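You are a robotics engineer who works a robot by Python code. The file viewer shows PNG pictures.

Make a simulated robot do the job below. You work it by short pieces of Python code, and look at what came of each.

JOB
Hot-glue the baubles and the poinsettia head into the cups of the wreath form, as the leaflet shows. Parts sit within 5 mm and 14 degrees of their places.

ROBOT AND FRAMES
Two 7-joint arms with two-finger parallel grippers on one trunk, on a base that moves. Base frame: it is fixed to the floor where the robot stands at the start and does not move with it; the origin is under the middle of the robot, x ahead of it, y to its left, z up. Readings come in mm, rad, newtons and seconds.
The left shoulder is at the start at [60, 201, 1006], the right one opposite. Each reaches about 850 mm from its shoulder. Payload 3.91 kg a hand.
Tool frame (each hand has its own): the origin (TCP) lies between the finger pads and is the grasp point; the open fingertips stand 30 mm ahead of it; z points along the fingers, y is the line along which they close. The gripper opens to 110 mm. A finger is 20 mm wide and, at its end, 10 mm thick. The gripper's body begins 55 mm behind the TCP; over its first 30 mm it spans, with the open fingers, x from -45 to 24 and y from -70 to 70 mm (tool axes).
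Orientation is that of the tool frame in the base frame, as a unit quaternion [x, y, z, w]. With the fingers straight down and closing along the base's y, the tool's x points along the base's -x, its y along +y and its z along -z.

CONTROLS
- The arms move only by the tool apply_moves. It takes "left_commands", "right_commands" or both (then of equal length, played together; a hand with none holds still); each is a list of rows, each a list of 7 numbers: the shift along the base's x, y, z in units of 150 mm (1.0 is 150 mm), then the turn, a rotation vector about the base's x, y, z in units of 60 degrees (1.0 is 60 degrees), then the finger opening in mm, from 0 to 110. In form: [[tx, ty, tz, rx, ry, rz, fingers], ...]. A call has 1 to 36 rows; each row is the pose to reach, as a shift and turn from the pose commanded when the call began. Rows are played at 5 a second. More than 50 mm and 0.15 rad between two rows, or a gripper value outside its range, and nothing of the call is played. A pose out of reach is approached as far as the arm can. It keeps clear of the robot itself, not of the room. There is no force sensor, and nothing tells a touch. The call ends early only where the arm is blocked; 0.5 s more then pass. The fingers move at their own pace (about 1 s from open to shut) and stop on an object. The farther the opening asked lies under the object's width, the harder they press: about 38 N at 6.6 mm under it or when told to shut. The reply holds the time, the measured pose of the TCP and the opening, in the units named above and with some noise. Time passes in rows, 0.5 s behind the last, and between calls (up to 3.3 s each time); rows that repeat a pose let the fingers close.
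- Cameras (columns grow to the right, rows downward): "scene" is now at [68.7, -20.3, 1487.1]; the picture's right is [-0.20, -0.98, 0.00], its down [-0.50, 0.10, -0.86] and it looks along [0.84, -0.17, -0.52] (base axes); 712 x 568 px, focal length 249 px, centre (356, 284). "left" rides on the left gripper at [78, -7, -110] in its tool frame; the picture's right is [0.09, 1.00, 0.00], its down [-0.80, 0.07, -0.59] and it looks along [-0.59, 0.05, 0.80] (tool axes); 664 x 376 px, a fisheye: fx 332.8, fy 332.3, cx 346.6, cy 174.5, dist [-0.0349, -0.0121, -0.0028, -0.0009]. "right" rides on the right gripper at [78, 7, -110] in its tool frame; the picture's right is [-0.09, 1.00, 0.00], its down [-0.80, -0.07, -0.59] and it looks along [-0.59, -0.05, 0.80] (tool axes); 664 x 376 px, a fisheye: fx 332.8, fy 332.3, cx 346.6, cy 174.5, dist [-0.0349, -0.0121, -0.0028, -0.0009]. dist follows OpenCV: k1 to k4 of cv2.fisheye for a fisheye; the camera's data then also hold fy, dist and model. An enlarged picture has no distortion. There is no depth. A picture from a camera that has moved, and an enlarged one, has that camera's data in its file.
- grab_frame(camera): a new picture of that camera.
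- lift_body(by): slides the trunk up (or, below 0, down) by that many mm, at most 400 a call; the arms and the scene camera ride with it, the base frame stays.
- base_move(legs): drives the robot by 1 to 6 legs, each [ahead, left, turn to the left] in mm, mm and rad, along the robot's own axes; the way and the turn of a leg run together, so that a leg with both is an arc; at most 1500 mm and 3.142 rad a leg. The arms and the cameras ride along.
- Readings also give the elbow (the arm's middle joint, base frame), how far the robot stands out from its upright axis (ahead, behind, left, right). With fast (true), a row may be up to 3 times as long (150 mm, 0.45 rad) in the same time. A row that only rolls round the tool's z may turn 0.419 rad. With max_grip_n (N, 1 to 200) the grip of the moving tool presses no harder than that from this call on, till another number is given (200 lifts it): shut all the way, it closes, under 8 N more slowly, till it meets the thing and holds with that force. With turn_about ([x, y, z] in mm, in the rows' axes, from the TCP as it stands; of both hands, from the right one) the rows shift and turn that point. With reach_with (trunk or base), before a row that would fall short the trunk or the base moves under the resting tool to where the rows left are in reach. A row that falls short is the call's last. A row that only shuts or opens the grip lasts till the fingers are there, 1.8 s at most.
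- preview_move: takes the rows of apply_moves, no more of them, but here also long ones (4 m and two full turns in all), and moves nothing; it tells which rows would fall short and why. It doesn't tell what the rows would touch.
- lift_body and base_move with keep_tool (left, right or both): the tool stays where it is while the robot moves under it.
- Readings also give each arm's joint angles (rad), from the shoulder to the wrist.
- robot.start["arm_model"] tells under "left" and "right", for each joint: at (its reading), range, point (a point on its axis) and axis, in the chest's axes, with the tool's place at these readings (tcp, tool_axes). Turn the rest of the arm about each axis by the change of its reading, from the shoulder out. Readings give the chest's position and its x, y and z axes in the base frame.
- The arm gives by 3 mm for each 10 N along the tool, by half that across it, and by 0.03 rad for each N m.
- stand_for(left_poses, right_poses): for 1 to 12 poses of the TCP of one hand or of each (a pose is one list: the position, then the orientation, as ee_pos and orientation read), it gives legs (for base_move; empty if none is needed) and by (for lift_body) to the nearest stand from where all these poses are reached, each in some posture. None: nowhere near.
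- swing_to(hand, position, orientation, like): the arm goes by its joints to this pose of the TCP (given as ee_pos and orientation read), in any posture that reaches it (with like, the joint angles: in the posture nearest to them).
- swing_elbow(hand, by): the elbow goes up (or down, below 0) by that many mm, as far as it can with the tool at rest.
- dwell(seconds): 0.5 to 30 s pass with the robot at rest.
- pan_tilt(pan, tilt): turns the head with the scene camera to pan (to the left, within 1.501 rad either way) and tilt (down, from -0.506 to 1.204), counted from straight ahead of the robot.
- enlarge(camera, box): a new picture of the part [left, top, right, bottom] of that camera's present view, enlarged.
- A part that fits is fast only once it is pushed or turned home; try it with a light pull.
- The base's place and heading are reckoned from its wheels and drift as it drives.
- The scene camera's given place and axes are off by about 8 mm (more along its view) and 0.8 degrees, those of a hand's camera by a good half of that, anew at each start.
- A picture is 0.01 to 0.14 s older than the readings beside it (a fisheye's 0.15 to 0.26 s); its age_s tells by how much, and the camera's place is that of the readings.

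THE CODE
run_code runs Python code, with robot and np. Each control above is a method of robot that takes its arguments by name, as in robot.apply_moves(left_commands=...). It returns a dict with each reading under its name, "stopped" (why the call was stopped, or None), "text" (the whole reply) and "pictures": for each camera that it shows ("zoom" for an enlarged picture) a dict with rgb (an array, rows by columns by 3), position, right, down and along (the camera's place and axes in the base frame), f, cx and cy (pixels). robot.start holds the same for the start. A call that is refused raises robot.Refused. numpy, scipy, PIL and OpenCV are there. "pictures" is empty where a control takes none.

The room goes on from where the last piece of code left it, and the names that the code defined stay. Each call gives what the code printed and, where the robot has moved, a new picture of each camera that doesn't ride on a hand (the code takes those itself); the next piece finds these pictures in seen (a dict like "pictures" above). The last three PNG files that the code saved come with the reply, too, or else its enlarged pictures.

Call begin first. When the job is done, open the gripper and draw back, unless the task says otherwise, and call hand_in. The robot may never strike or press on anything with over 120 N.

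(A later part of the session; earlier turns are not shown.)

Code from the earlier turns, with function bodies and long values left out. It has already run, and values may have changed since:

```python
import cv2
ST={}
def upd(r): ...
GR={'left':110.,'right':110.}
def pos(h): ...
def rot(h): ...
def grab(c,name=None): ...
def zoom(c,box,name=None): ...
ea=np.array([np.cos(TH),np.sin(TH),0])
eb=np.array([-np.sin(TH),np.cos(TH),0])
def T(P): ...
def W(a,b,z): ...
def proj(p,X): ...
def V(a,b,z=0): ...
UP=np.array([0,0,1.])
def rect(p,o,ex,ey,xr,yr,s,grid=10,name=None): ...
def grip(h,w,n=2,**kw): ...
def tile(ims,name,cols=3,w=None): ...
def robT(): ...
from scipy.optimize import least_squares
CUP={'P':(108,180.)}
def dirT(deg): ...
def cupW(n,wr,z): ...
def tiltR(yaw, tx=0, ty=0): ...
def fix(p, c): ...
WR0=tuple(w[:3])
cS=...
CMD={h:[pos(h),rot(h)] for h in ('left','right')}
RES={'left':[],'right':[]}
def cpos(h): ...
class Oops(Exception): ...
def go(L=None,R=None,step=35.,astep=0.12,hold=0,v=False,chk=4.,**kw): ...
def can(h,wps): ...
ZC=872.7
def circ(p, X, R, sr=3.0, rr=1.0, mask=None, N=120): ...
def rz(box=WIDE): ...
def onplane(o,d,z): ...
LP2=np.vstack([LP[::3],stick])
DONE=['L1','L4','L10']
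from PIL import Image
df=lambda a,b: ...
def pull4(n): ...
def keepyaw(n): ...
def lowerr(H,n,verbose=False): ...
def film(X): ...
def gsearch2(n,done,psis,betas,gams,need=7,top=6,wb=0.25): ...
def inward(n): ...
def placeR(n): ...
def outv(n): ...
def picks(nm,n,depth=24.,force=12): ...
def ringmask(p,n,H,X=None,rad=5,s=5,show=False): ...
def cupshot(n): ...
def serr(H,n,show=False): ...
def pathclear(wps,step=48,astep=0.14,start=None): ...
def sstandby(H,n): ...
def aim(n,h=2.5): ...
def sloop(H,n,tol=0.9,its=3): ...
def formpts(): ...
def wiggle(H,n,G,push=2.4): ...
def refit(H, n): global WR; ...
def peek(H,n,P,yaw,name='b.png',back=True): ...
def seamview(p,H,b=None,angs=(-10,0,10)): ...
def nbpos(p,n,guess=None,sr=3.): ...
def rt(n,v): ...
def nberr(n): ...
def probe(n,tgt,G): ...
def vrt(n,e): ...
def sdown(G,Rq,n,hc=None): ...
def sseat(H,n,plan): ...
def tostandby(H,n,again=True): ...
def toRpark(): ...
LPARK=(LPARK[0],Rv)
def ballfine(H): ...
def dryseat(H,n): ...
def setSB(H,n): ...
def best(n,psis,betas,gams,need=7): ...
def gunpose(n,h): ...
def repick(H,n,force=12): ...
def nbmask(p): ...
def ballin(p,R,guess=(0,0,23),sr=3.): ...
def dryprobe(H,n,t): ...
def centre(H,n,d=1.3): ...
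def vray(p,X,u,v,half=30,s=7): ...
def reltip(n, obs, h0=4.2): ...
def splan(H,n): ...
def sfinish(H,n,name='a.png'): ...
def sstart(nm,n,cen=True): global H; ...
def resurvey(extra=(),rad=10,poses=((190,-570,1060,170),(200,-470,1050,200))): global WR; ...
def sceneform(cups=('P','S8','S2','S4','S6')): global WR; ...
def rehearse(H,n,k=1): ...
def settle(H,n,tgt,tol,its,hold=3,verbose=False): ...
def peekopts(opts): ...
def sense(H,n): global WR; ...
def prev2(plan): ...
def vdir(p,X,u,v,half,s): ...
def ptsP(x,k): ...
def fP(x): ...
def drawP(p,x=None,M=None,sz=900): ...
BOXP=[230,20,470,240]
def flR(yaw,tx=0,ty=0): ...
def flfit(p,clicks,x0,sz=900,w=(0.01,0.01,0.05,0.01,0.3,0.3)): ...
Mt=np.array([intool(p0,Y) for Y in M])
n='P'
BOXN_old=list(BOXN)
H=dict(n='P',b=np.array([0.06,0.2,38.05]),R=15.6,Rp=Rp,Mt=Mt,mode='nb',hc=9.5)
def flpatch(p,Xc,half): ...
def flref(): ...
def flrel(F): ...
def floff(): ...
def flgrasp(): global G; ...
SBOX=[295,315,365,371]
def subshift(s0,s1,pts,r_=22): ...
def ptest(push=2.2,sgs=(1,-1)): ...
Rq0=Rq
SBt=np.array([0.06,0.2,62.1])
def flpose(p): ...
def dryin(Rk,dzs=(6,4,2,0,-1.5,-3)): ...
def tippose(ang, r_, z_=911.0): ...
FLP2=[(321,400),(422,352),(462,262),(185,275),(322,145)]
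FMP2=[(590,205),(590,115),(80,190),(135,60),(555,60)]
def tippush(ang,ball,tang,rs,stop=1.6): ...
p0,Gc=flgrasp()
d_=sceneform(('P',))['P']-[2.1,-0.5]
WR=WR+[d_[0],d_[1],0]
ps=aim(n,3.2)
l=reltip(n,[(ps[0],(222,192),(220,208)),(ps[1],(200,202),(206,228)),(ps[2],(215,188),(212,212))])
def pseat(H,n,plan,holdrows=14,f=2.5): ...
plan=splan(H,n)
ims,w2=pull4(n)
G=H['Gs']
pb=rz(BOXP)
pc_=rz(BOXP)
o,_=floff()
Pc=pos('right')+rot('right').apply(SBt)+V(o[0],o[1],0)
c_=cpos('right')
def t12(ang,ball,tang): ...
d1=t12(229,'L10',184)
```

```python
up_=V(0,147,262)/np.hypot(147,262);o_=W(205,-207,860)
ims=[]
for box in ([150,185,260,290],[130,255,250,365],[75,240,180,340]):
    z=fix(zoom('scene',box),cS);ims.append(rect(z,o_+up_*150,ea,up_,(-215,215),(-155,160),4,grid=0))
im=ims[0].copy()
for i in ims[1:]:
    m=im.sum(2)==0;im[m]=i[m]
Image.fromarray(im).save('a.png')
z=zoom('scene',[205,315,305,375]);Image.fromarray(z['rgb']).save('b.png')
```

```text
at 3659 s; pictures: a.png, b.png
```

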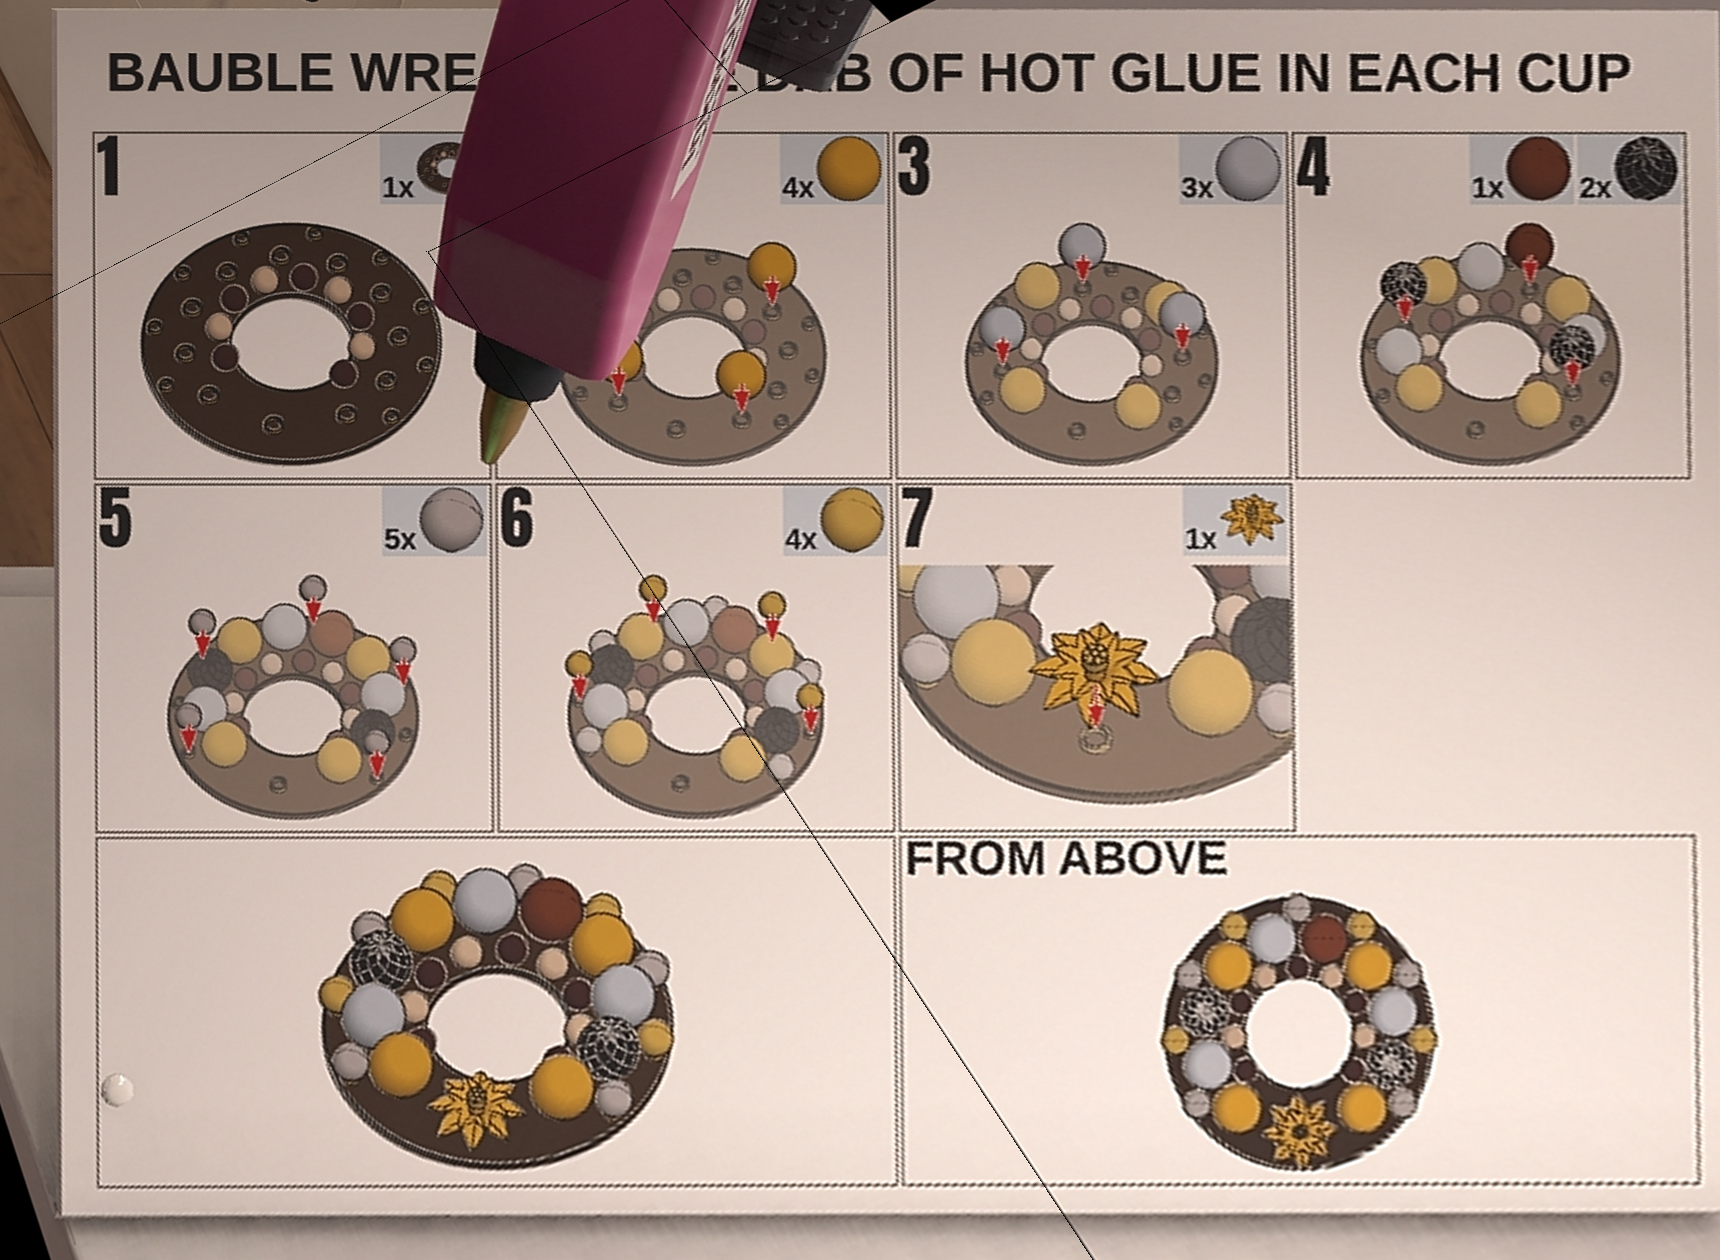

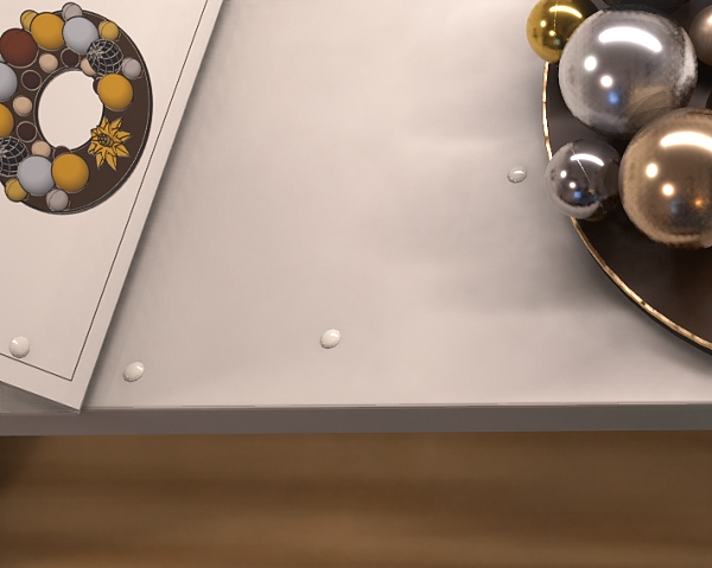

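```python
def pagain(force=12):
    global WR,Gc
    G0=Pc-Rq0.apply(SBt);G0[2]=927.95;H['Rq']=Rq0
    go(R=[(G0+UP*85,Rq0,27),(G0+UP*25,Rq0,None,30),(G0+UP*8,Rq0,None,9),(G0,Rq0,None,4)],hold=4,chk=9)
    p0,Gc=flgrasp();p1=rz(BOXP);DONE.remove('P')
    H['Gs']=Gc.copy();assert dryin(Rq0,(6,4,2,0,-1.5))
    G=H['Gs'];go(R=[(G+UP*9.5,Rq0,None,3)],hold=3);settle(H,n,H['tgt'],0.5,2,hold=4)
    if force!=12: print('  grip',grip('right',0,2,max_grip_n=force))
    tostandby(H,n)
    d_=sceneform(('P',))['P']-[2.1,-0.5];WR=WR+[d_[0],d_[1],0]
    q=rz(BOXP);H['vi']=drawP(q,M=q['P']+q['R'].apply(Mt),sz=420)
    return aim(n,3.2)
Pc=Pc+V(0.6,0.6,0)
ps=pagain(3.5)
```

```text
boss offset [2.5   0.375] 0.93 929.2
  boss offset [2.5   0.375] 0.91 929.0
  boss offset [-0.5   -0.375] 0.95 928.6
  boss offset [-0.5   -0.375] 0.95 928.5
  closed 16.1
  lag [-1.8 -0.5 -1.8]
6 lag -0.2 z 933.7 [-0.4  0.5]
4 lag -1.2 z 930.7 [-1.8  0.6]
     neighbours disagree [[-2.0, -0.0], [-2.0, 1.9]]
2 lag -2.2 z 927.7 [-2.  1.]
0 lag -0.5 z 927.5 [-1.5  0.4]
     neighbours disagree [[-2.1, -0.6], [-1.7, 1.3]]
-1.5 lag 1.1 z 927.6 [-1.9  0.4]
  grip 16.2
  repeat approach [-0.8  0.5]
  scene sees {'P': array([ 2.1, -1.6])}
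  gun tip [ 64.2 112.3   5. ] ang 13.8 h [14.92 14.55] grip 57.2
  gun clearance (np.float64(12.3), np.float64(94.6)) (np.float64(24.5), np.float64(60.6)) (np.float64(23.1), np.float64(54.1))
  gun tip [ 63.3 112.7   5.3] ang 13.4 h [14.9  14.57] grip 57.5
at 3693 s; pictures: scene, b.png
```

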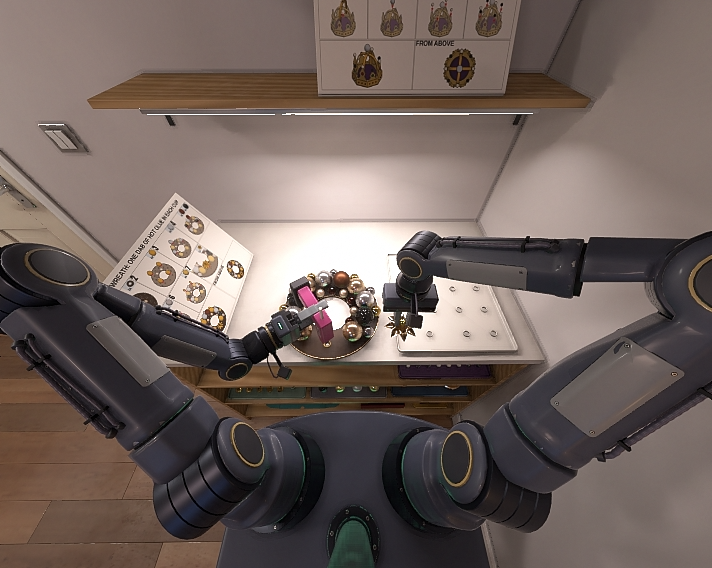

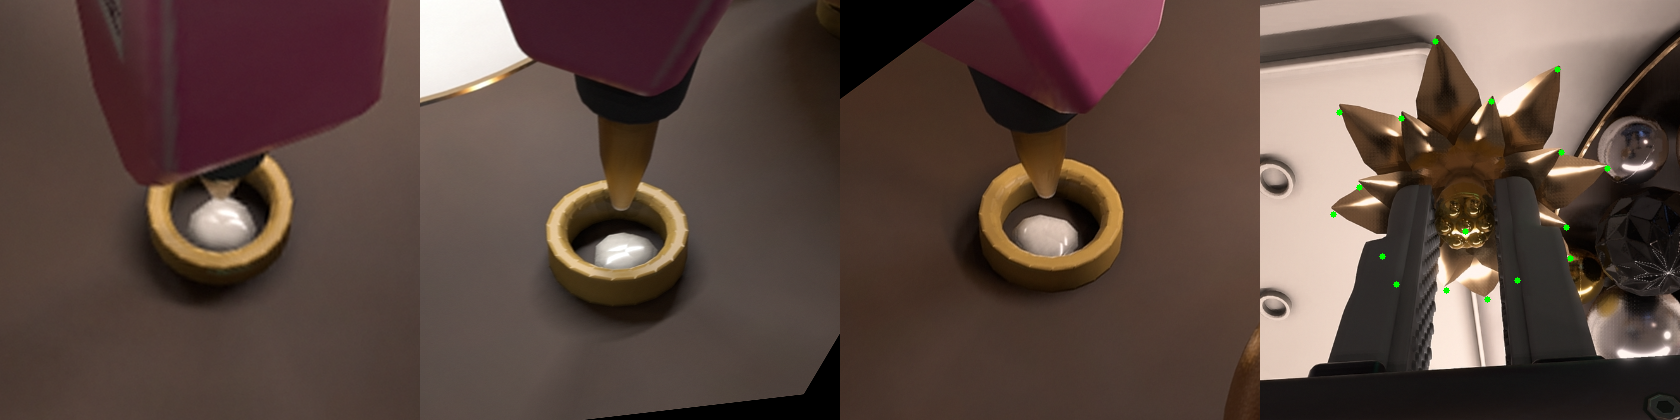

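```python
t_=np.array([-1.2,0.5]);H['Gs']=H['Gs']+vrt(n,t_-H['tgt']);H['tgt']=t_
def pseatB(H,n,plan):
    Rq=H['Rq'];go(L=plan[0],R=plan[1],step=48,astep=0.14,hold=1,chk=12)
    settle(H,n,H['tgt'],1.0,2,hold=2,verbose=True);G=H['Gs']
    go(R=[(G-UP*1.0,Rq,None,2.7)],chk=12);lag=RES['right'][-1][2];t1=ST['time_s']
    if lag>3.6: raise Oops('blocked')
    grip('right',24,1);print('  seat t',t1,'lag',round(lag,1),'released t',ST['time_s'],ST['right_grip_width'],pos('right')[2])
plan=splan(H,n);assert prev2(plan)
ims,w2=pull4(n)
pseatB(H,n,plan);DONE.append(n);G=H['Gs']
pb=rz(BOXP);upd(robot.dwell(seconds=30));upd(robot.dwell(seconds=30));pc_=rz(BOXP);print(floff())
tile([cv2.resize(i,(600,600)) for i in ims[:2]]+[drawP(q,M=q['P']+q['R'].apply(Mt),sz=600) for q in (pb,pc_)],'a.png',2)
```

```text
rows 12 delay 3
every row is in reach
  pull: t0 3692.5 squeezed 53.5 asked 56.7 got 57.9 snug 56.8 t 3695.2
   low t 3698.8 [ 0.7 -0.5]
  seat t 3700.5 lag 0.3 released t 3701.3 24.2 927.3
(array([-0.875, -0.625]), 0.9346051812171936)
at 3761 s; pictures: scene, a.png
```

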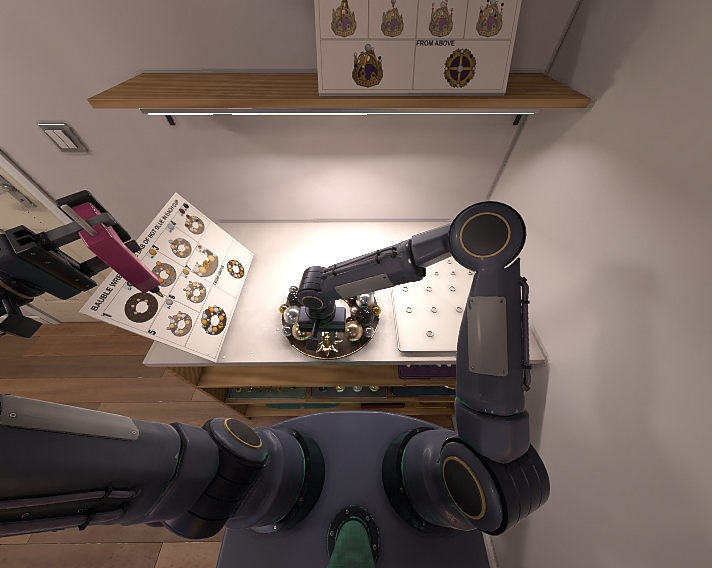

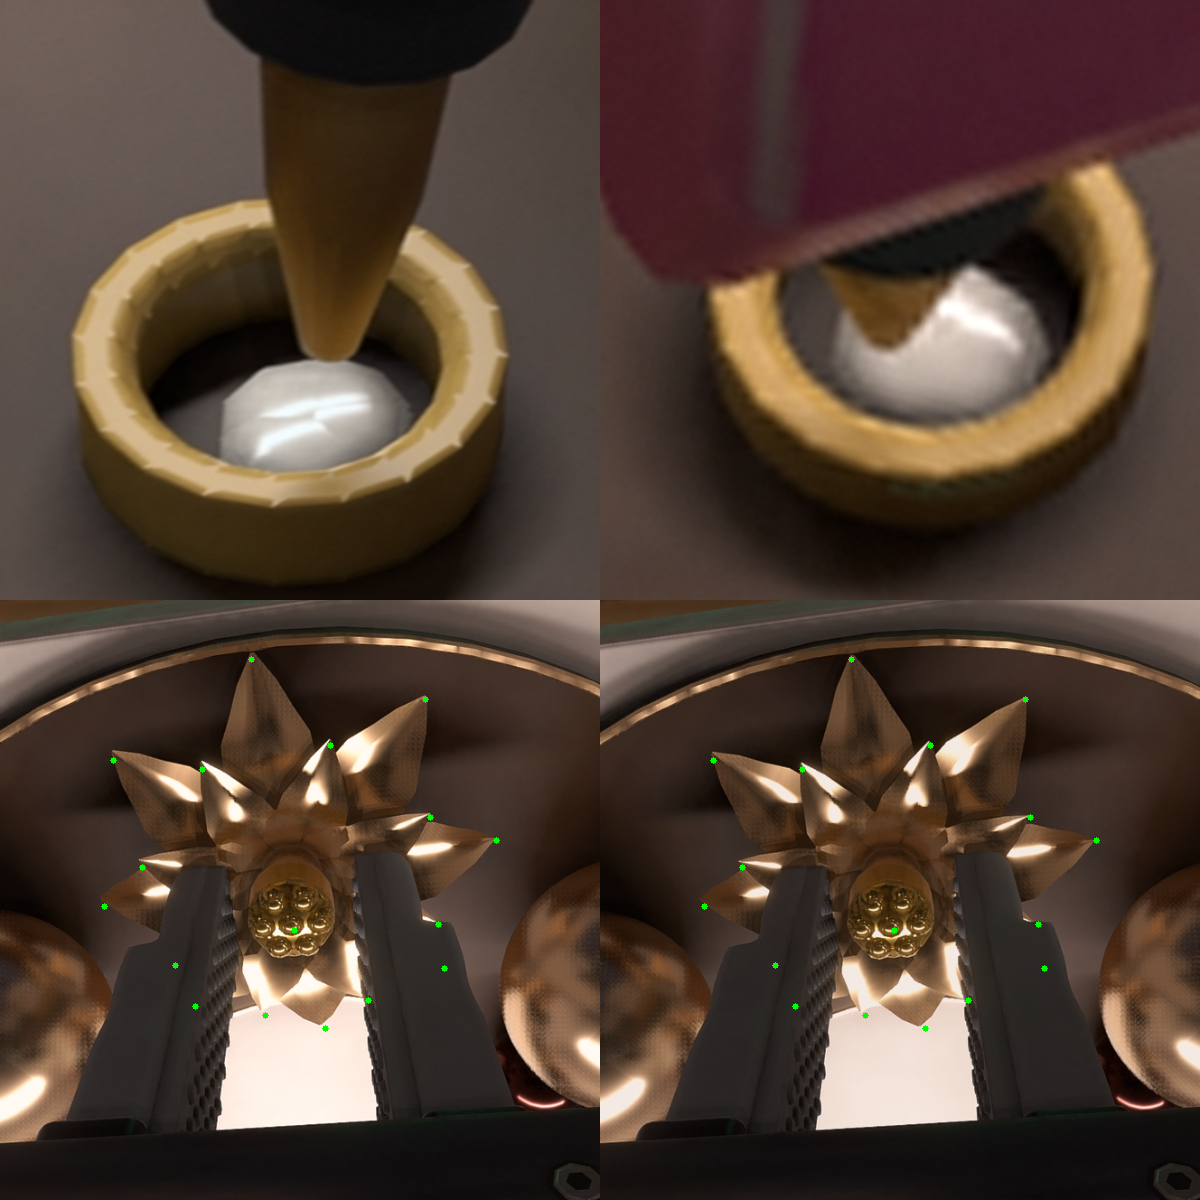

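```python
def pleave():
    global Pc
    o,_=floff();Pc=pos('right')+rot('right').apply(SBt)+V(o[0],o[1],0);Pc[2]=0;print(T(Pc))
    c_=cpos('right')
    go(R=[(c_+UP*3,Rq0,28,3),(c_+UP*18,Rq0,None,5),(c_+UP*70,Rq0,None,30),(H['SB'],Rq0,None)],hold=1,chk=9);grip('right',0,1,max_grip_n=10);go(L=[LPARK],step=40,astep=0.1,chk=9)
pleave()
d1=t12(229,'L10',184)
Image.fromarray(d1).save('a.png')
```

```text
[  54.42985525 -506.79341489    0.        ]
  r 50 hand r 51.4 tip 0.0 form 0.0 1.0
  r 47.5 hand r 49.6 tip -0.3 form -1.0 1.0
  r 46 hand r 46.7 tip -0.1 form -0.7 0.99
  r 45 hand r 46.1 tip 0.0 form -0.7 0.99
  r 44 hand r 45.2 tip -0.5 form -1.2 0.99
  r 43 hand r 43.7 tip -0.1 form -0.5 0.99
  r 42 hand r 41.8 tip 1.3 form 1.0 0.99
  r 41 hand r 41.7 tip 1.6 form 1.1 0.99
flower [(-1.14, -0.31), (-0.93, -0.29), (-0.96, -0.34), (-0.82, -0.61), (-0.68, -0.42)] form [(-0.78, -0.17), (-0.47, -0.12), (-0.6, -0.68), (-0.55, -0.58), (-0.51, -0.17)]
at 3780 s; pictures: scene, a.png
```

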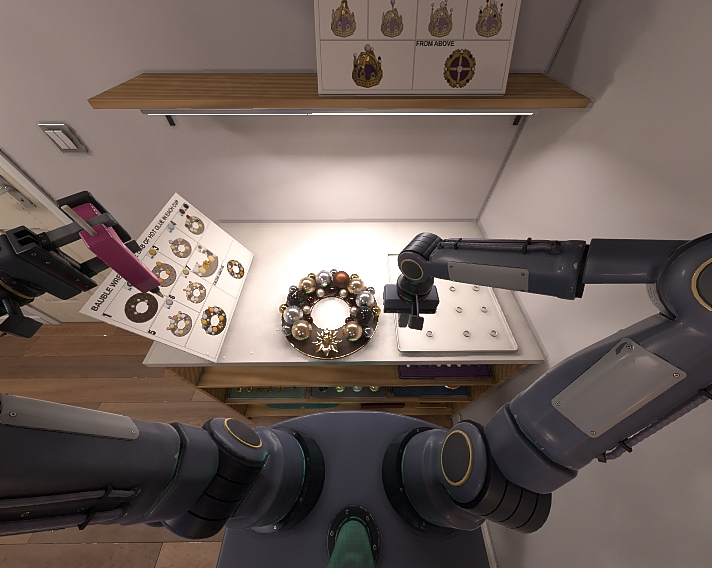

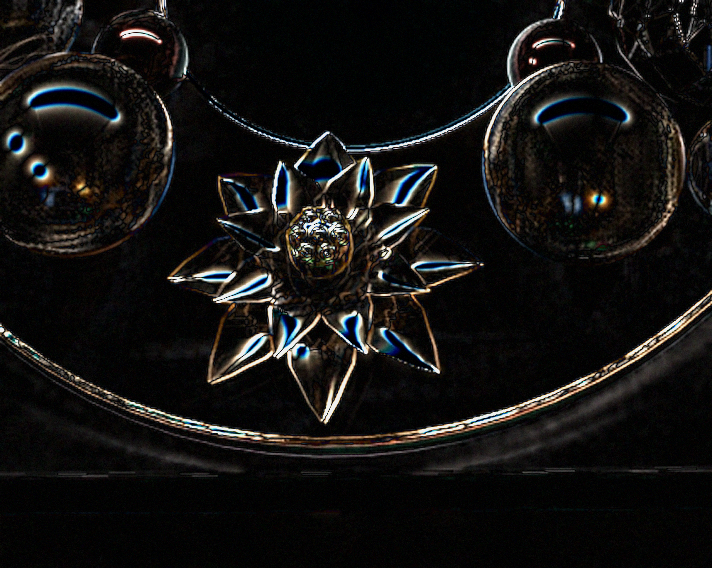

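```python
def rigidres(sA,sB):
    fl=np.array(subshift(sA,sB,FLP2));fm=np.array(subshift(sA,sB,FMP2));
    A=lambda P:np.array([r for u,v in P for r in ([1,0,-(v-250)/500*1.12],[0,1,(u-350)/500/1.12])])
    c=np.linalg.lstsq(A(FMP2),fm.ravel(),rcond=None)[0];r=(fl.ravel()-A(FLP2)@c).reshape(-1,2)
    print('  form',c.round(2),'flower minus form',r.round(2).tolist(),'mean',r.mean(0).round(2))
def t12(ang,ball,tang):
    sA=zoom('scene',SBOX);P_,R_=tippose(ang,52)
    go(R=[(P_+UP*80,R_),(P_+UP*20,R_,None,25),(P_,R_,None,7)],hold=3,chk=9)
    p=tippush(ang,ball,tang,[50,47.5,46,45,44,43,42,41,40,39],stop=1.4)
    go(R=[(H['SB'],Rq0)],hold=2,chk=9);sB=zoom('scene',SBOX)
    print('flower',subshift(sA,sB,FLP2),'form',subshift(sA,sB,FMP2));rigidres(sA,sB);return df(sA,sB)
Pc=Pc+V(0.4,0.8,0)
d1=t12(139,'L1',184)
Image.fromarray(d1).save('a.png')
```

```text
r 50 hand r 50.8 tip 0.0 form 0.0 1.0
  r 47.5 hand r 47.7 tip 0.7 form -0.7 0.84
  r 46 hand r 46.2 tip 0.6 form -0.4 0.81
  r 45 hand r 46.3 tip 0.9 form 0.0 0.8
  r 44 hand r 45.6 tip 0.6 form -1.2 0.76
  r 43 hand r 42.6 tip 1.1 form 0.4 0.71
  r 42 hand r 42.7 tip 1.5 form 0.8 0.72
flower [(0.07, 0.43), (-0.01, 0.31), (0.14, 0.37), (0.08, 0.36), (0.04, 0.36)] form [(-0.01, 0.37), (-0.24, 0.36), (0.12, 0.34), (-0.03, 0.34), (0.09, 0.38)]
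  form [-0.02  0.36  0.02] flower minus form [[0.1, 0.07], [0.01, -0.05], [0.16, 0.01], [0.1, 0.01], [0.05, 0.0]] mean [0.08 0.01]
at 3793 s; pictures: scene, a.png
```

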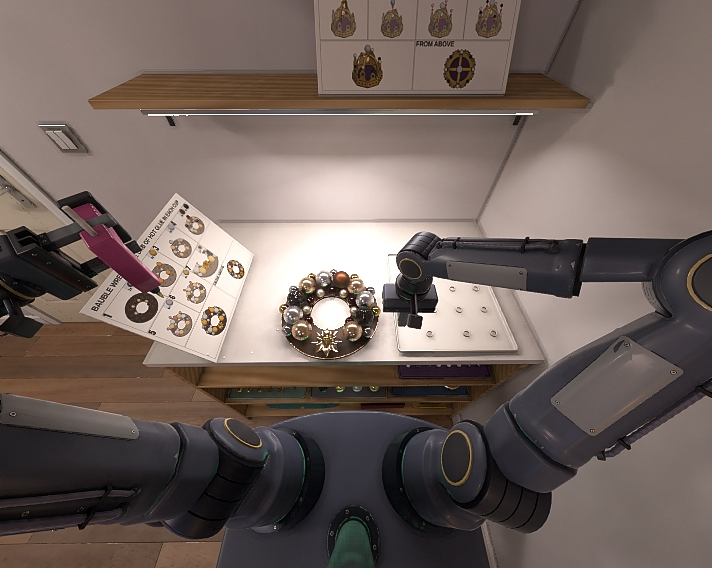

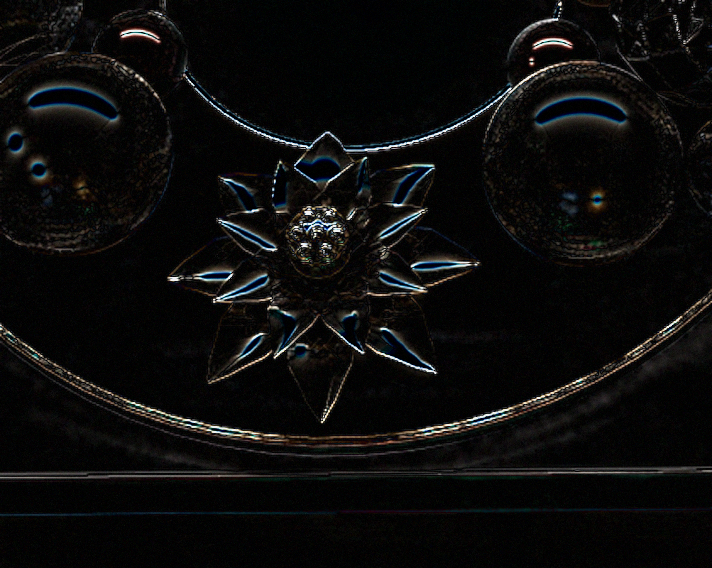

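```python
def t12b(ang,rend):
    sA=zoom('scene',SBOX);P_,R_=tippose(ang,52)
    go(R=[(P_+UP*80,R_),(P_+UP*20,R_,None,25),(P_,R_,None,7)],hold=2,chk=9)
    go(R=[(tippose(ang,46)[0],R_,None,2),(tippose(ang,rend)[0],R_,None,0.6)],hold=2,chk=9);print('  hand r',round(float((pos('right')-Pc)[:2]@dirT(ang)[:2]-10),1))
    go(R=[(P_,R_,None,4),(P_+UP*25,R_,None,10),(P_+UP*80,R_,None,30),(H['SB'],Rq0)],hold=2,chk=9);sB=zoom('scene',SBOX)
    print('flower',subshift(sA,sB,FLP2),'form',subshift(sA,sB,FMP2));rigidres(sA,sB);return df(sA,sB)
d1=t12b(139,40.0)
Image.fromarray(d1).save('a.png')
```

```text
hand r 40.9
flower [(2.67, -1.78), (2.69, -2.11), (2.13, -2.1), (2.38, -1.54), (1.92, -1.64)] form [(2.04, -2.36), (1.92, -2.29), (1.98, -1.26), (1.99, -1.15), (1.59, -2.07)]
  form [ 2.23 -1.74 -1.17] flower minus form [[0.05, -0.1], [0.19, -0.22], [-0.13, -0.12], [0.08, -0.14], [-0.03, 0.04]] mean [ 0.03 -0.11]
at 3803 s; pictures: scene, a.png
```

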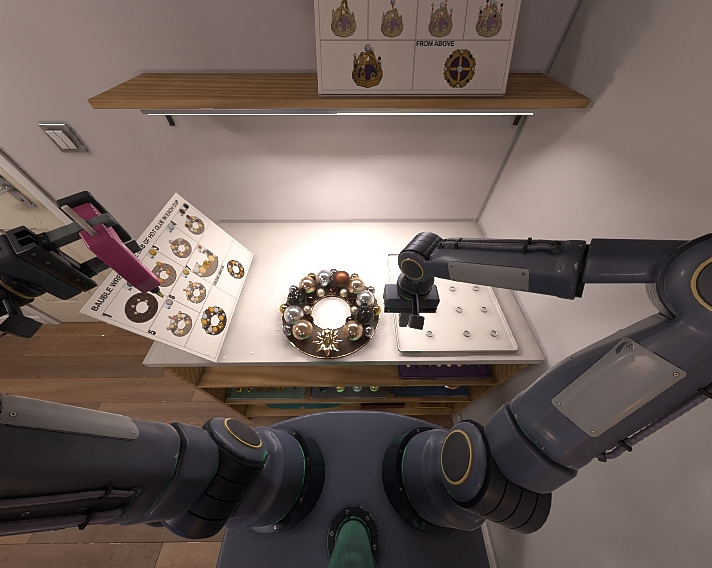

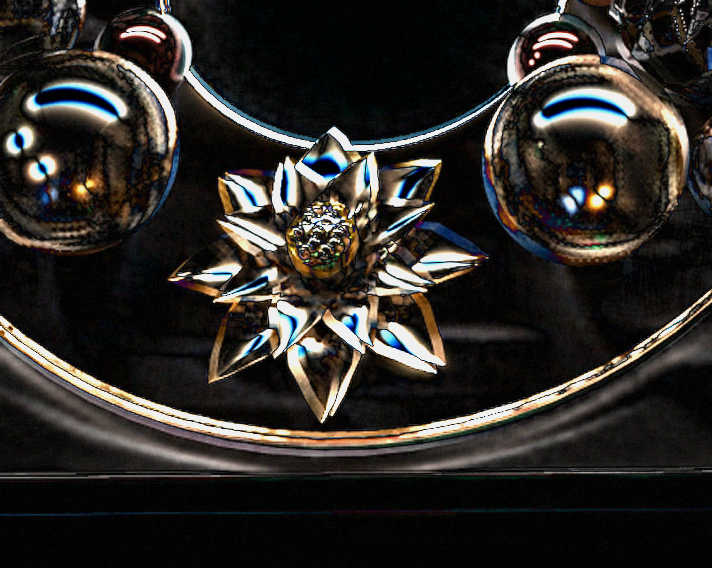

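```python
BOXN=BOXN_old
go(R=[(W(150,-560,1120),tiltR(180),110),(W(235,-510,1150),tiltR(180,0,8))],hold=3,chk=9)
g=grab('right');p=rz([150,0,545,230])
Xc=W(WR[0],WR[1],900)
Image.fromarray(rect(p,Xc,-eb,ea,(-175,175),(-175,175),3,grid=0)).save('a.png')
s=zoom('scene',[270,260,395,365]);Image.fromarray(s['rgb']).save('b.png');SREF=s
print(robT(),ST['stands out'],ST['chest position'])
```

```text
(array([-304.4, -582.7]), np.float64(-0.002)) [623.0, 287.0, 610.0, 294.0] [502.5, -576.7, 1078.7]
at 3806 s; pictures: scene, a.png, b.png
```

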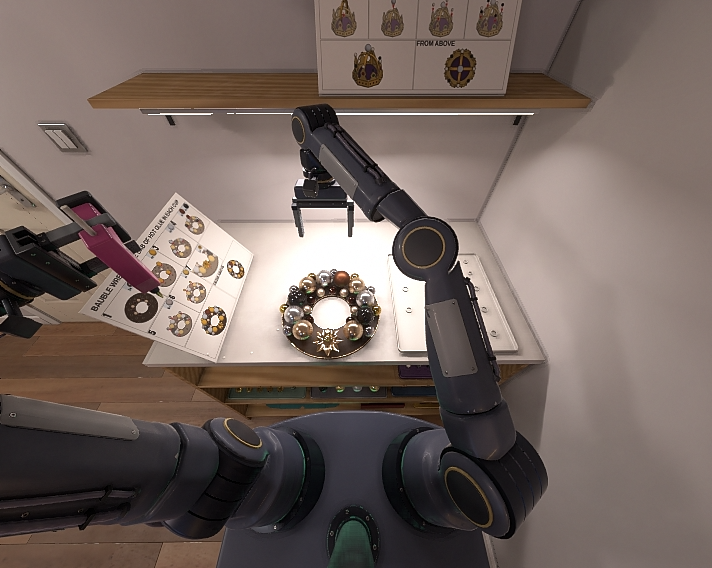

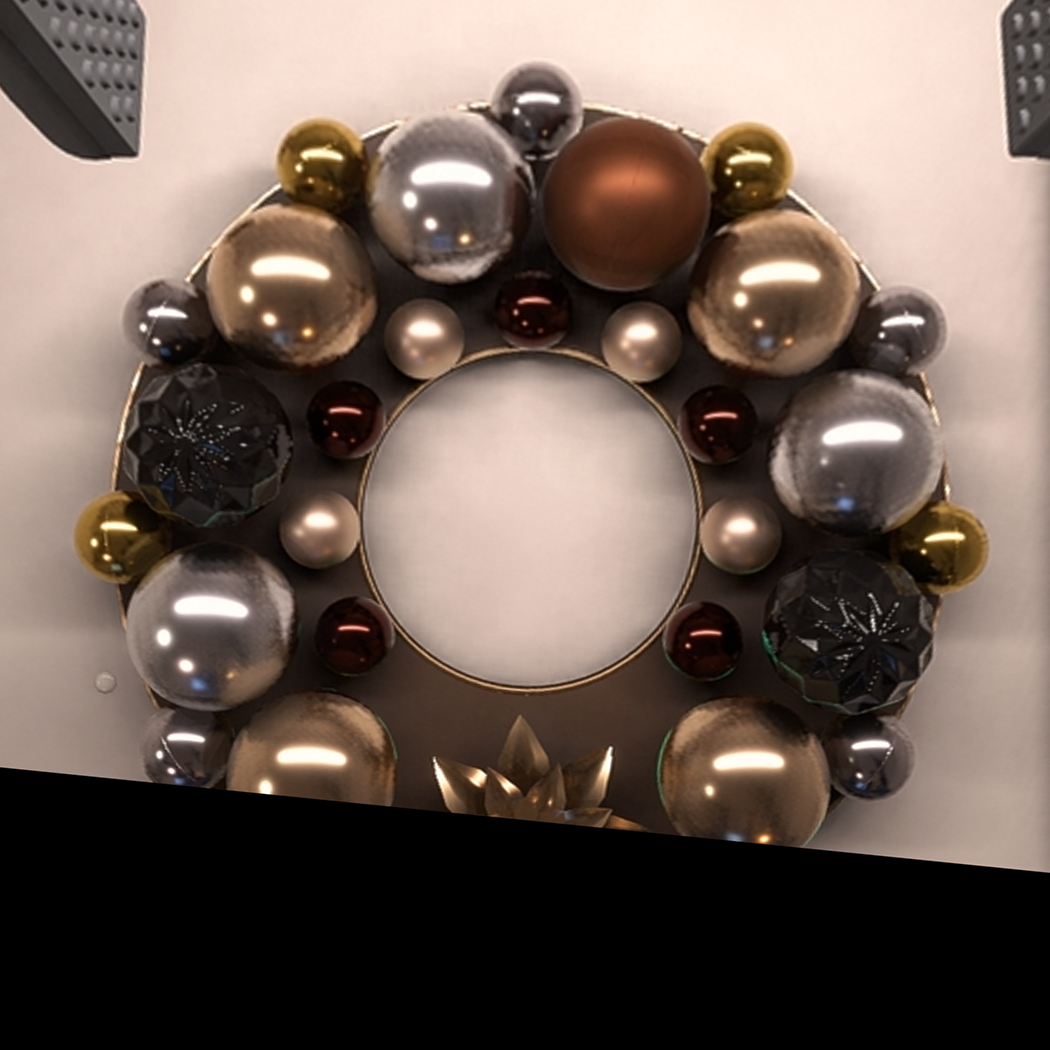

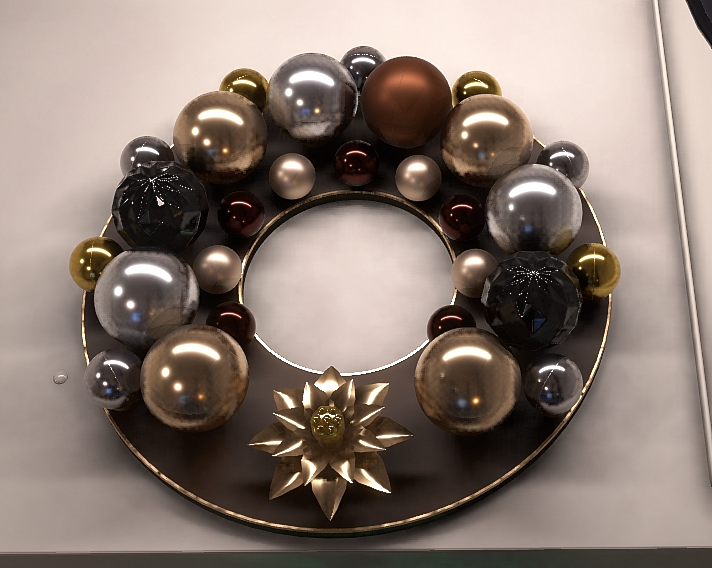

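```python
def ballsurvey(ps,wr):
    obs={}
    for p in ps:
        for c_ in CUP:
            if c_=='P': continue
            R_,z_=(27.3,901.5) if c_[0]=='L' else (15.6,890.8);X=cupW(c_,wr,z_);u,v=proj(p,X)
            if 40<u<624 and 40<v<560:
                d,R2,s_,D=circ(p,X,R_,sr=5,rr=0.4)
                if s_>0.45: obs.setdefault(c_,[]).append(onplane(p['position'],d,z_))
    f=lambda x:np.concatenate([(cupW(c_,x,ZC)-Q)[:2] for c_ in obs for Q in obs[c_]])
    x=least_squares(f,wr,loss='soft_l1').x
    print(x.round(1),{c_:[round(float(np.linalg.norm((cupW(c_,x,ZC)-Q)[:2])),1) for Q in obs[c_]] for c_ in obs});return x
go(R=[(W(185,-510,1130),tiltR(180,0,8))],hold=3,chk=9);p2=rz([150,0,545,230])
WR=ballsurvey([p,p2],WR+[2,-1.5,0.3])
Xc=W(WR[0],WR[1],886);im=rect(p2,Xc,-eb,ea,(-175,175),(-175,175),3,grid=0)
Image.fromarray(im).save('a.png')
```

```text
[ 167.2 -509.1   -0.8] {'L2': [1.6, 2.1], 'L3': [0.4, 0.7], 'L4': [0.9, 1.6], 'L5': [2.0, 1.6], 'L6': [1.2, 0.7], 'L7': [1.5, 2.2], 'L8': [0.1, 0.3], 'L9': [1.3, 0.7], 'L10': [1.5, 1.3], 'S2': [1.9, 1.0], 'S3': [1.7, 0.8], 'S4': [1.1, 0.9], 'S5': [0.6, 1.0], 'S6': [1.4, 0.6], 'S7': [0.1, 0.8], 'S8': [1.1, 1.7], 'S9': [1.0, 1.6], 'L1': [1.9], 'S1': [0.9]}
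at 3807 s; pictures: scene, a.png
```

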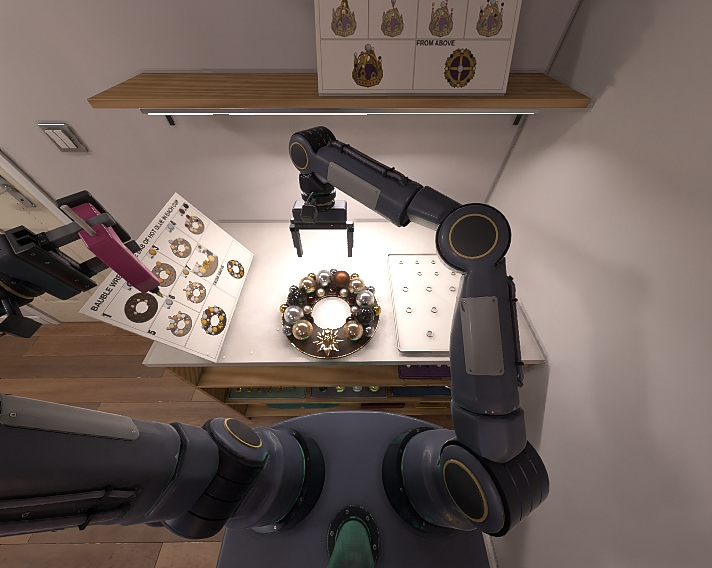

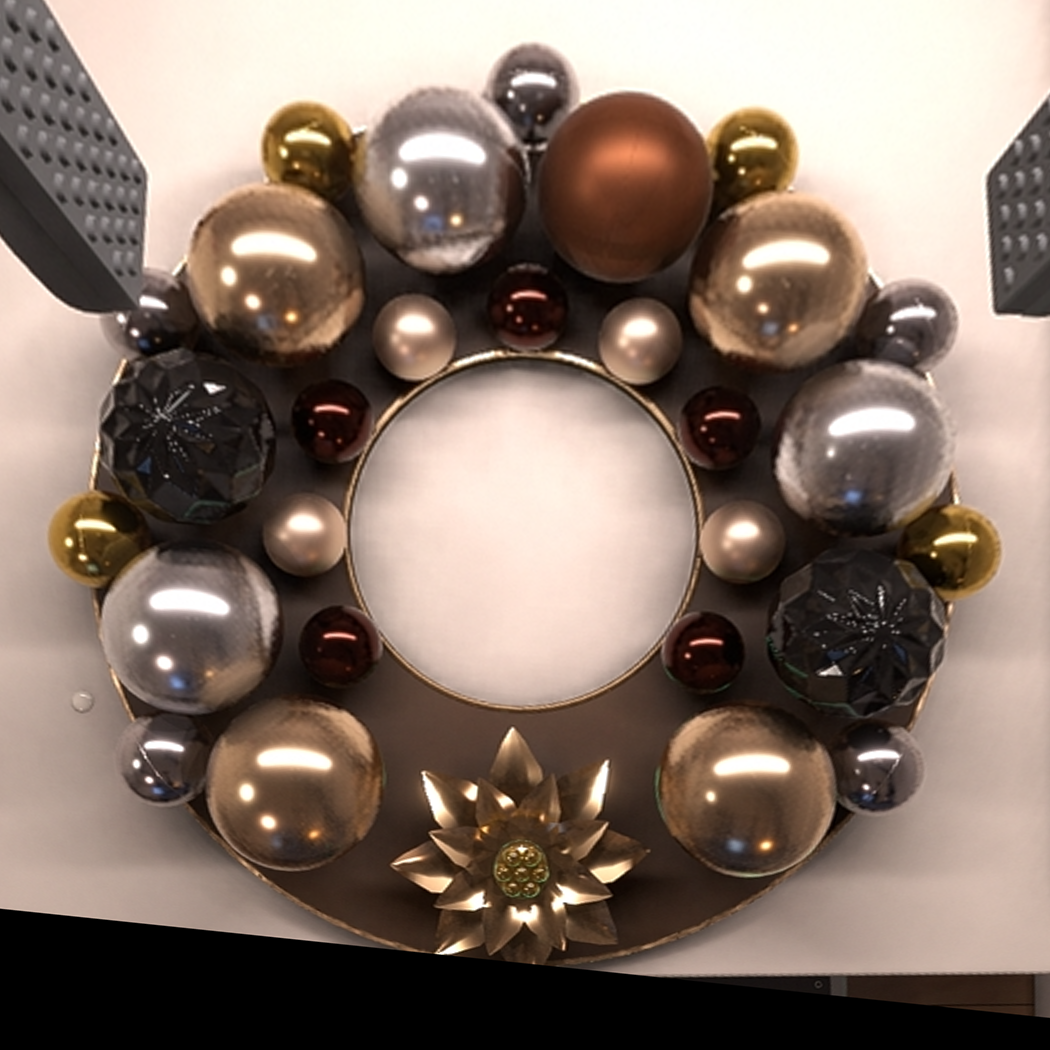

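```python
LC=(W(30,-200,1330),LPARK[1]);print(can('left',[LC]))
go(L=[LC],R=[(W(160,-720,1080),tiltR(180))],step=30,astep=0.1,chk=9)
print(T(np.array(ST['left_elbow'])).round(),T(np.array(ST['right_elbow'])).round(),(pos('left')+rot('left').apply(LP2))[:,2].min())
def drive(legs,**kw):
    r=upd(robot.base_move(legs=legs,**kw));print(r.get('stopped'),robT())
    for h in ('left','right'): CMD[h]=[pos(h),rot(h)]
    return r
drive([[0,200,0]]);print(T(pos('left')).round(),T(pos('right')).round(),ST['left_grip_width'])
```

```text
True
[-279. -310. 1408.] [ -73. -925. 1333.] 1217.4523844184143
None (array([-302. , -387.6]), np.float64(0.001))
[  31.  -10. 1333.] [ 159. -529. 1079.] 56.8
at 3812 s; pictures: scene
```

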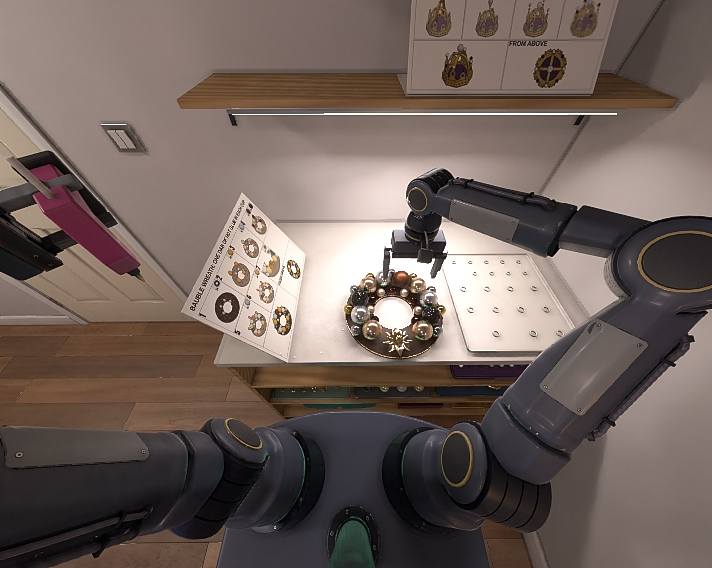

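```python
WRprev=WR.copy()
go(R=[(W(185,-510,1130),tiltR(180,0,8),110)],hold=3,chk=9);p2=rz([150,0,545,230])
WR=ballsurvey([p2],WR);WR=ballsurvey([p2],WR);print('drift',(WR-WRprev).round(1),WR0)
def pinch(wr,phi,yaw0,z=892.): return W(wr[0],wr[1],z)+dirT(phi+wr[2])*105.3,tiltR(yaw0+wr[2])
for phi,y0 in ((153,243),(207,117),(153,63),(207,297)):
    a_=pinch(WR,phi,y0);b_=pinch(WR0,phi,y0)
    wp=([(a_[0]+UP*130,tiltR((180+y0)/2))] )+[(a_[0]+UP*100,a_[1]),a_,((a_[0]+b_[0])/2,a_[1]),b_,(b_[0]+UP*90,b_[1])]
    print(phi,y0,T(a_[0]).round(),T(b_[0]).round(),can('right',wp))
```

```text
[ 168.  -511.9   -0.7] {'L1': [1.9], 'L2': [2.1], 'L3': [0.2], 'L4': [1.5], 'L5': [2.1], 'L6': [0.9], 'L7': [2.2], 'L8': [0.5], 'L9': [0.8], 'L10': [1.3], 'S1': [1.3], 'S2': [1.5], 'S3': [0.1], 'S4': [1.2], 'S5': [0.3], 'S6': [0.7], 'S7': [0.8], 'S8': [1.4], 'S9': [1.7]}
[ 168.1 -512.    -0.7] {'L1': [1.9], 'L2': [2.1], 'L3': [0.4], 'L4': [1.5], 'L5': [2.1], 'L6': [0.6], 'L7': [2.2], 'L8': [0.8], 'L9': [0.8], 'L10': [1.3], 'S1': [1.3], 'S2': [1.3], 'S3': [0.6], 'S4': [1.2], 'S5': [0.6], 'S6': [0.5], 'S7': [0.8], 'S8': [1.4], 'S9': [1.8]}
drift [ 0.9 -2.9  0.1] (np.float64(409.48381583961105), np.float64(-400.77505769728793), np.float64(1.5202204610182473))
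153 243 [  75. -463.  892.] [ 314. -355.  892.] True
207 117 [  74. -559.  892.] [ 317. -451.  892.] True
153 63 [  75. -463.  892.] [ 314. -355.  892.] True
207 297 [  74. -559.  892.] [ 317. -451.  892.] True
at 3813 s; pictures: scene, 4520_zoom.png
```

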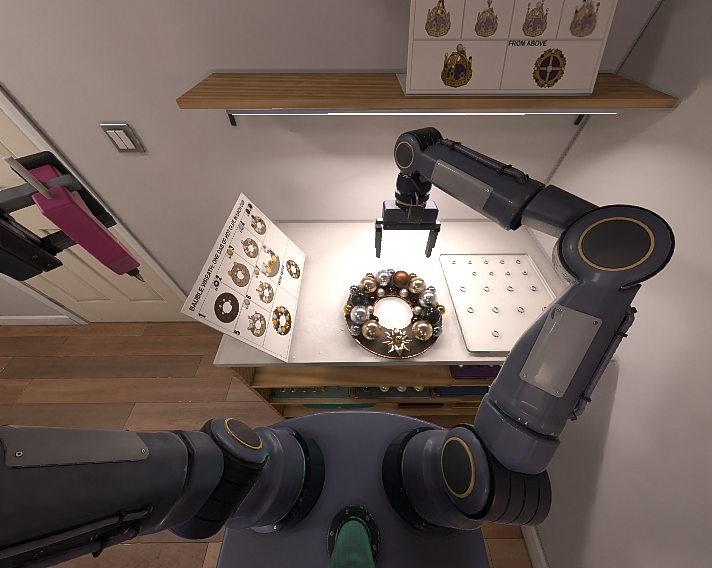

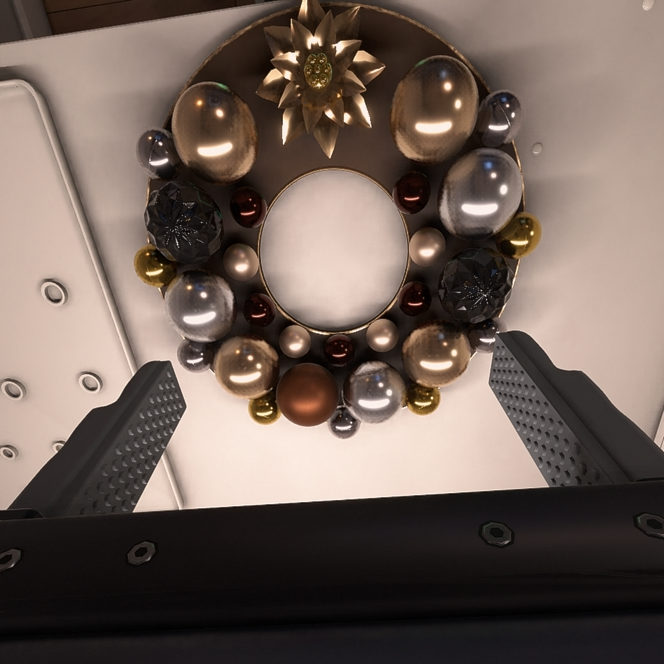

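```python
A_=pinch(WR,207,117,892.3);B_=pinch(WR0,207,117,892.3)
go(R=[(A_[0]+UP*120,A_[1],110),(A_[0]+UP*45,A_[1],None,25)],hold=3,chk=9)
p=rz([130,20,570,270])
def drawring(p,wr,sz=1100):
    im=cv2.resize(p['rgb'],(sz,sz));k=sz/664
    for r_ in (60,150.5):
        for a_ in range(0,360,5):
            Y=W(wr[0],wr[1],866.5)+dirT(a_)*r_
            if (Y-p['position'])@p['along']>20: u,v=proj(p,Y);cv2.circle(im,(int(u*k),int(v*k)),2,(0,255,0),-1)
    for y_ in (55,65,-55,-65):
        for x_ in (-10,10):
            Y=p['P']+p['R'].apply([x_,y_,30]);Y[2]=866.5;u,v=proj(p,Y);cv2.circle(im,(int(u*k),int(v*k)),3,(255,0,0),-1)
    return im
Image.fromarray(drawring(p,WR)).save('a.png')
```

```text
at 3816 s; pictures: scene, a.png
```

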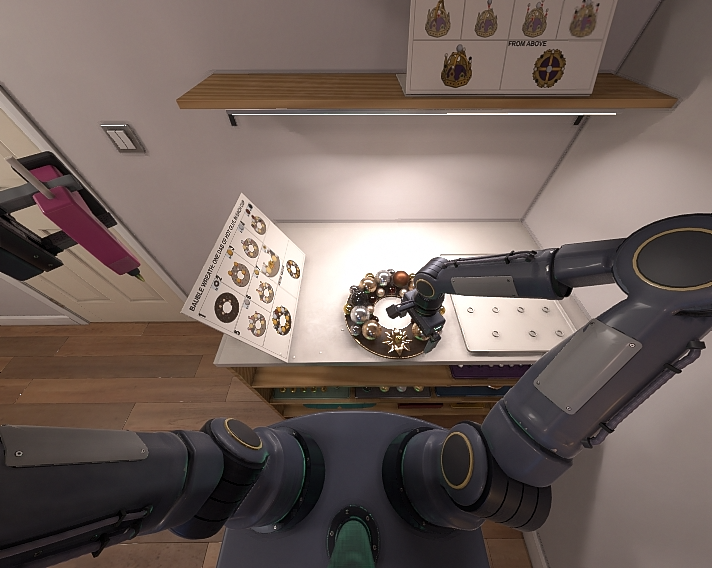

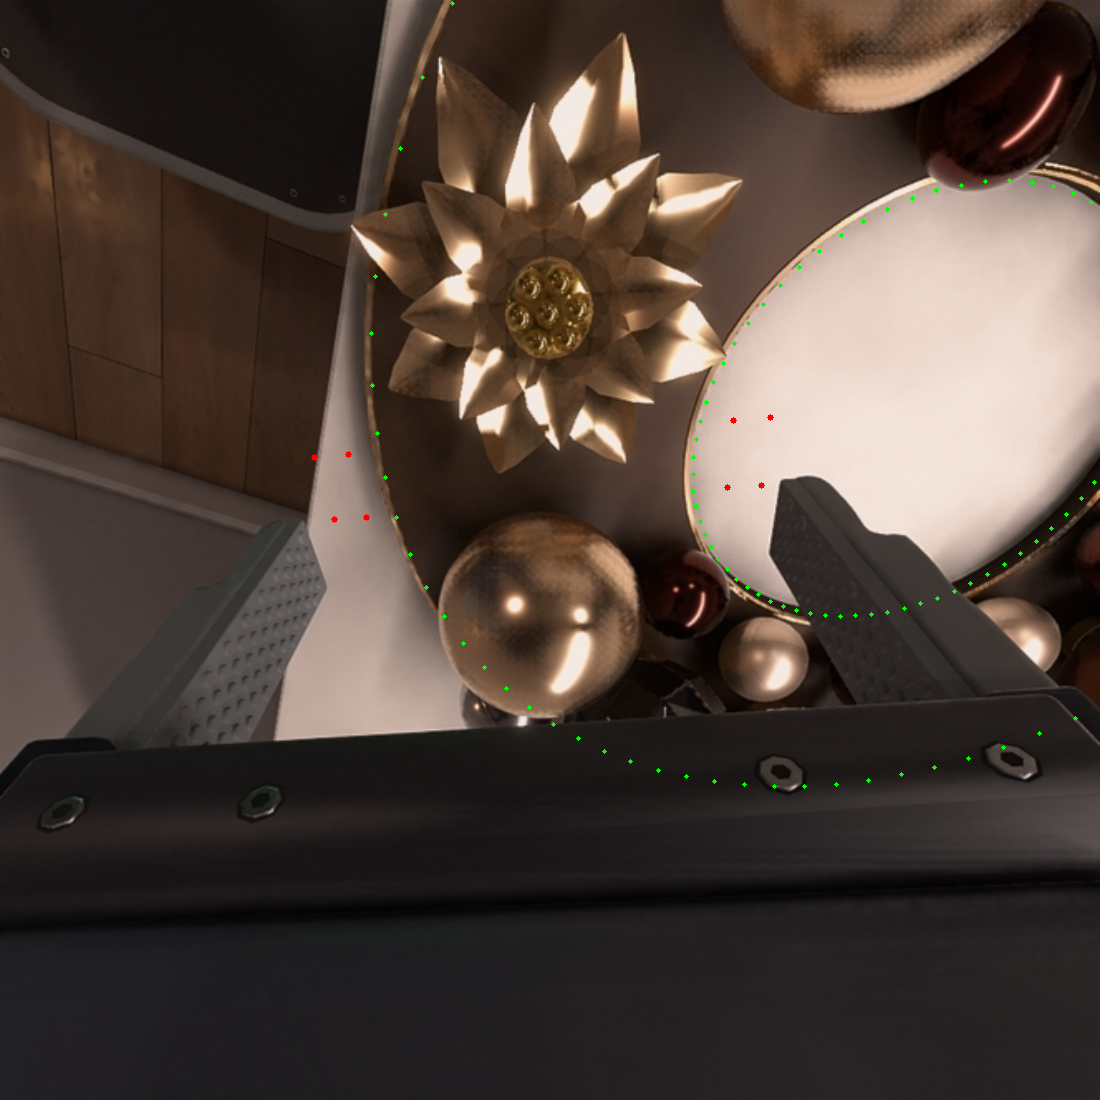

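```python
off=dirT(207)*0.8;A_=(A_[0]+off,A_[1]);B_=(B_[0]+off,B_[1])
go(R=[(A_[0]+UP*12,A_[1],None,12),(A_[0],A_[1],None,3)],hold=3,chk=9);print(T(pos('right')),RES['right'][-1][:3].round(1))
grip('right',97,2);w_=grip('right',0,1,max_grip_n=20);print(w_)
p=rz([130,20,570,270]);Image.fromarray(drawring(p,WR)).save('a.png');PA=p
```

```text
[  70.58023963 -557.45050299  892.2       ] [-2.8 -0.3 -0.1]
91.6
at 3821 s; pictures: scene, a.png
```

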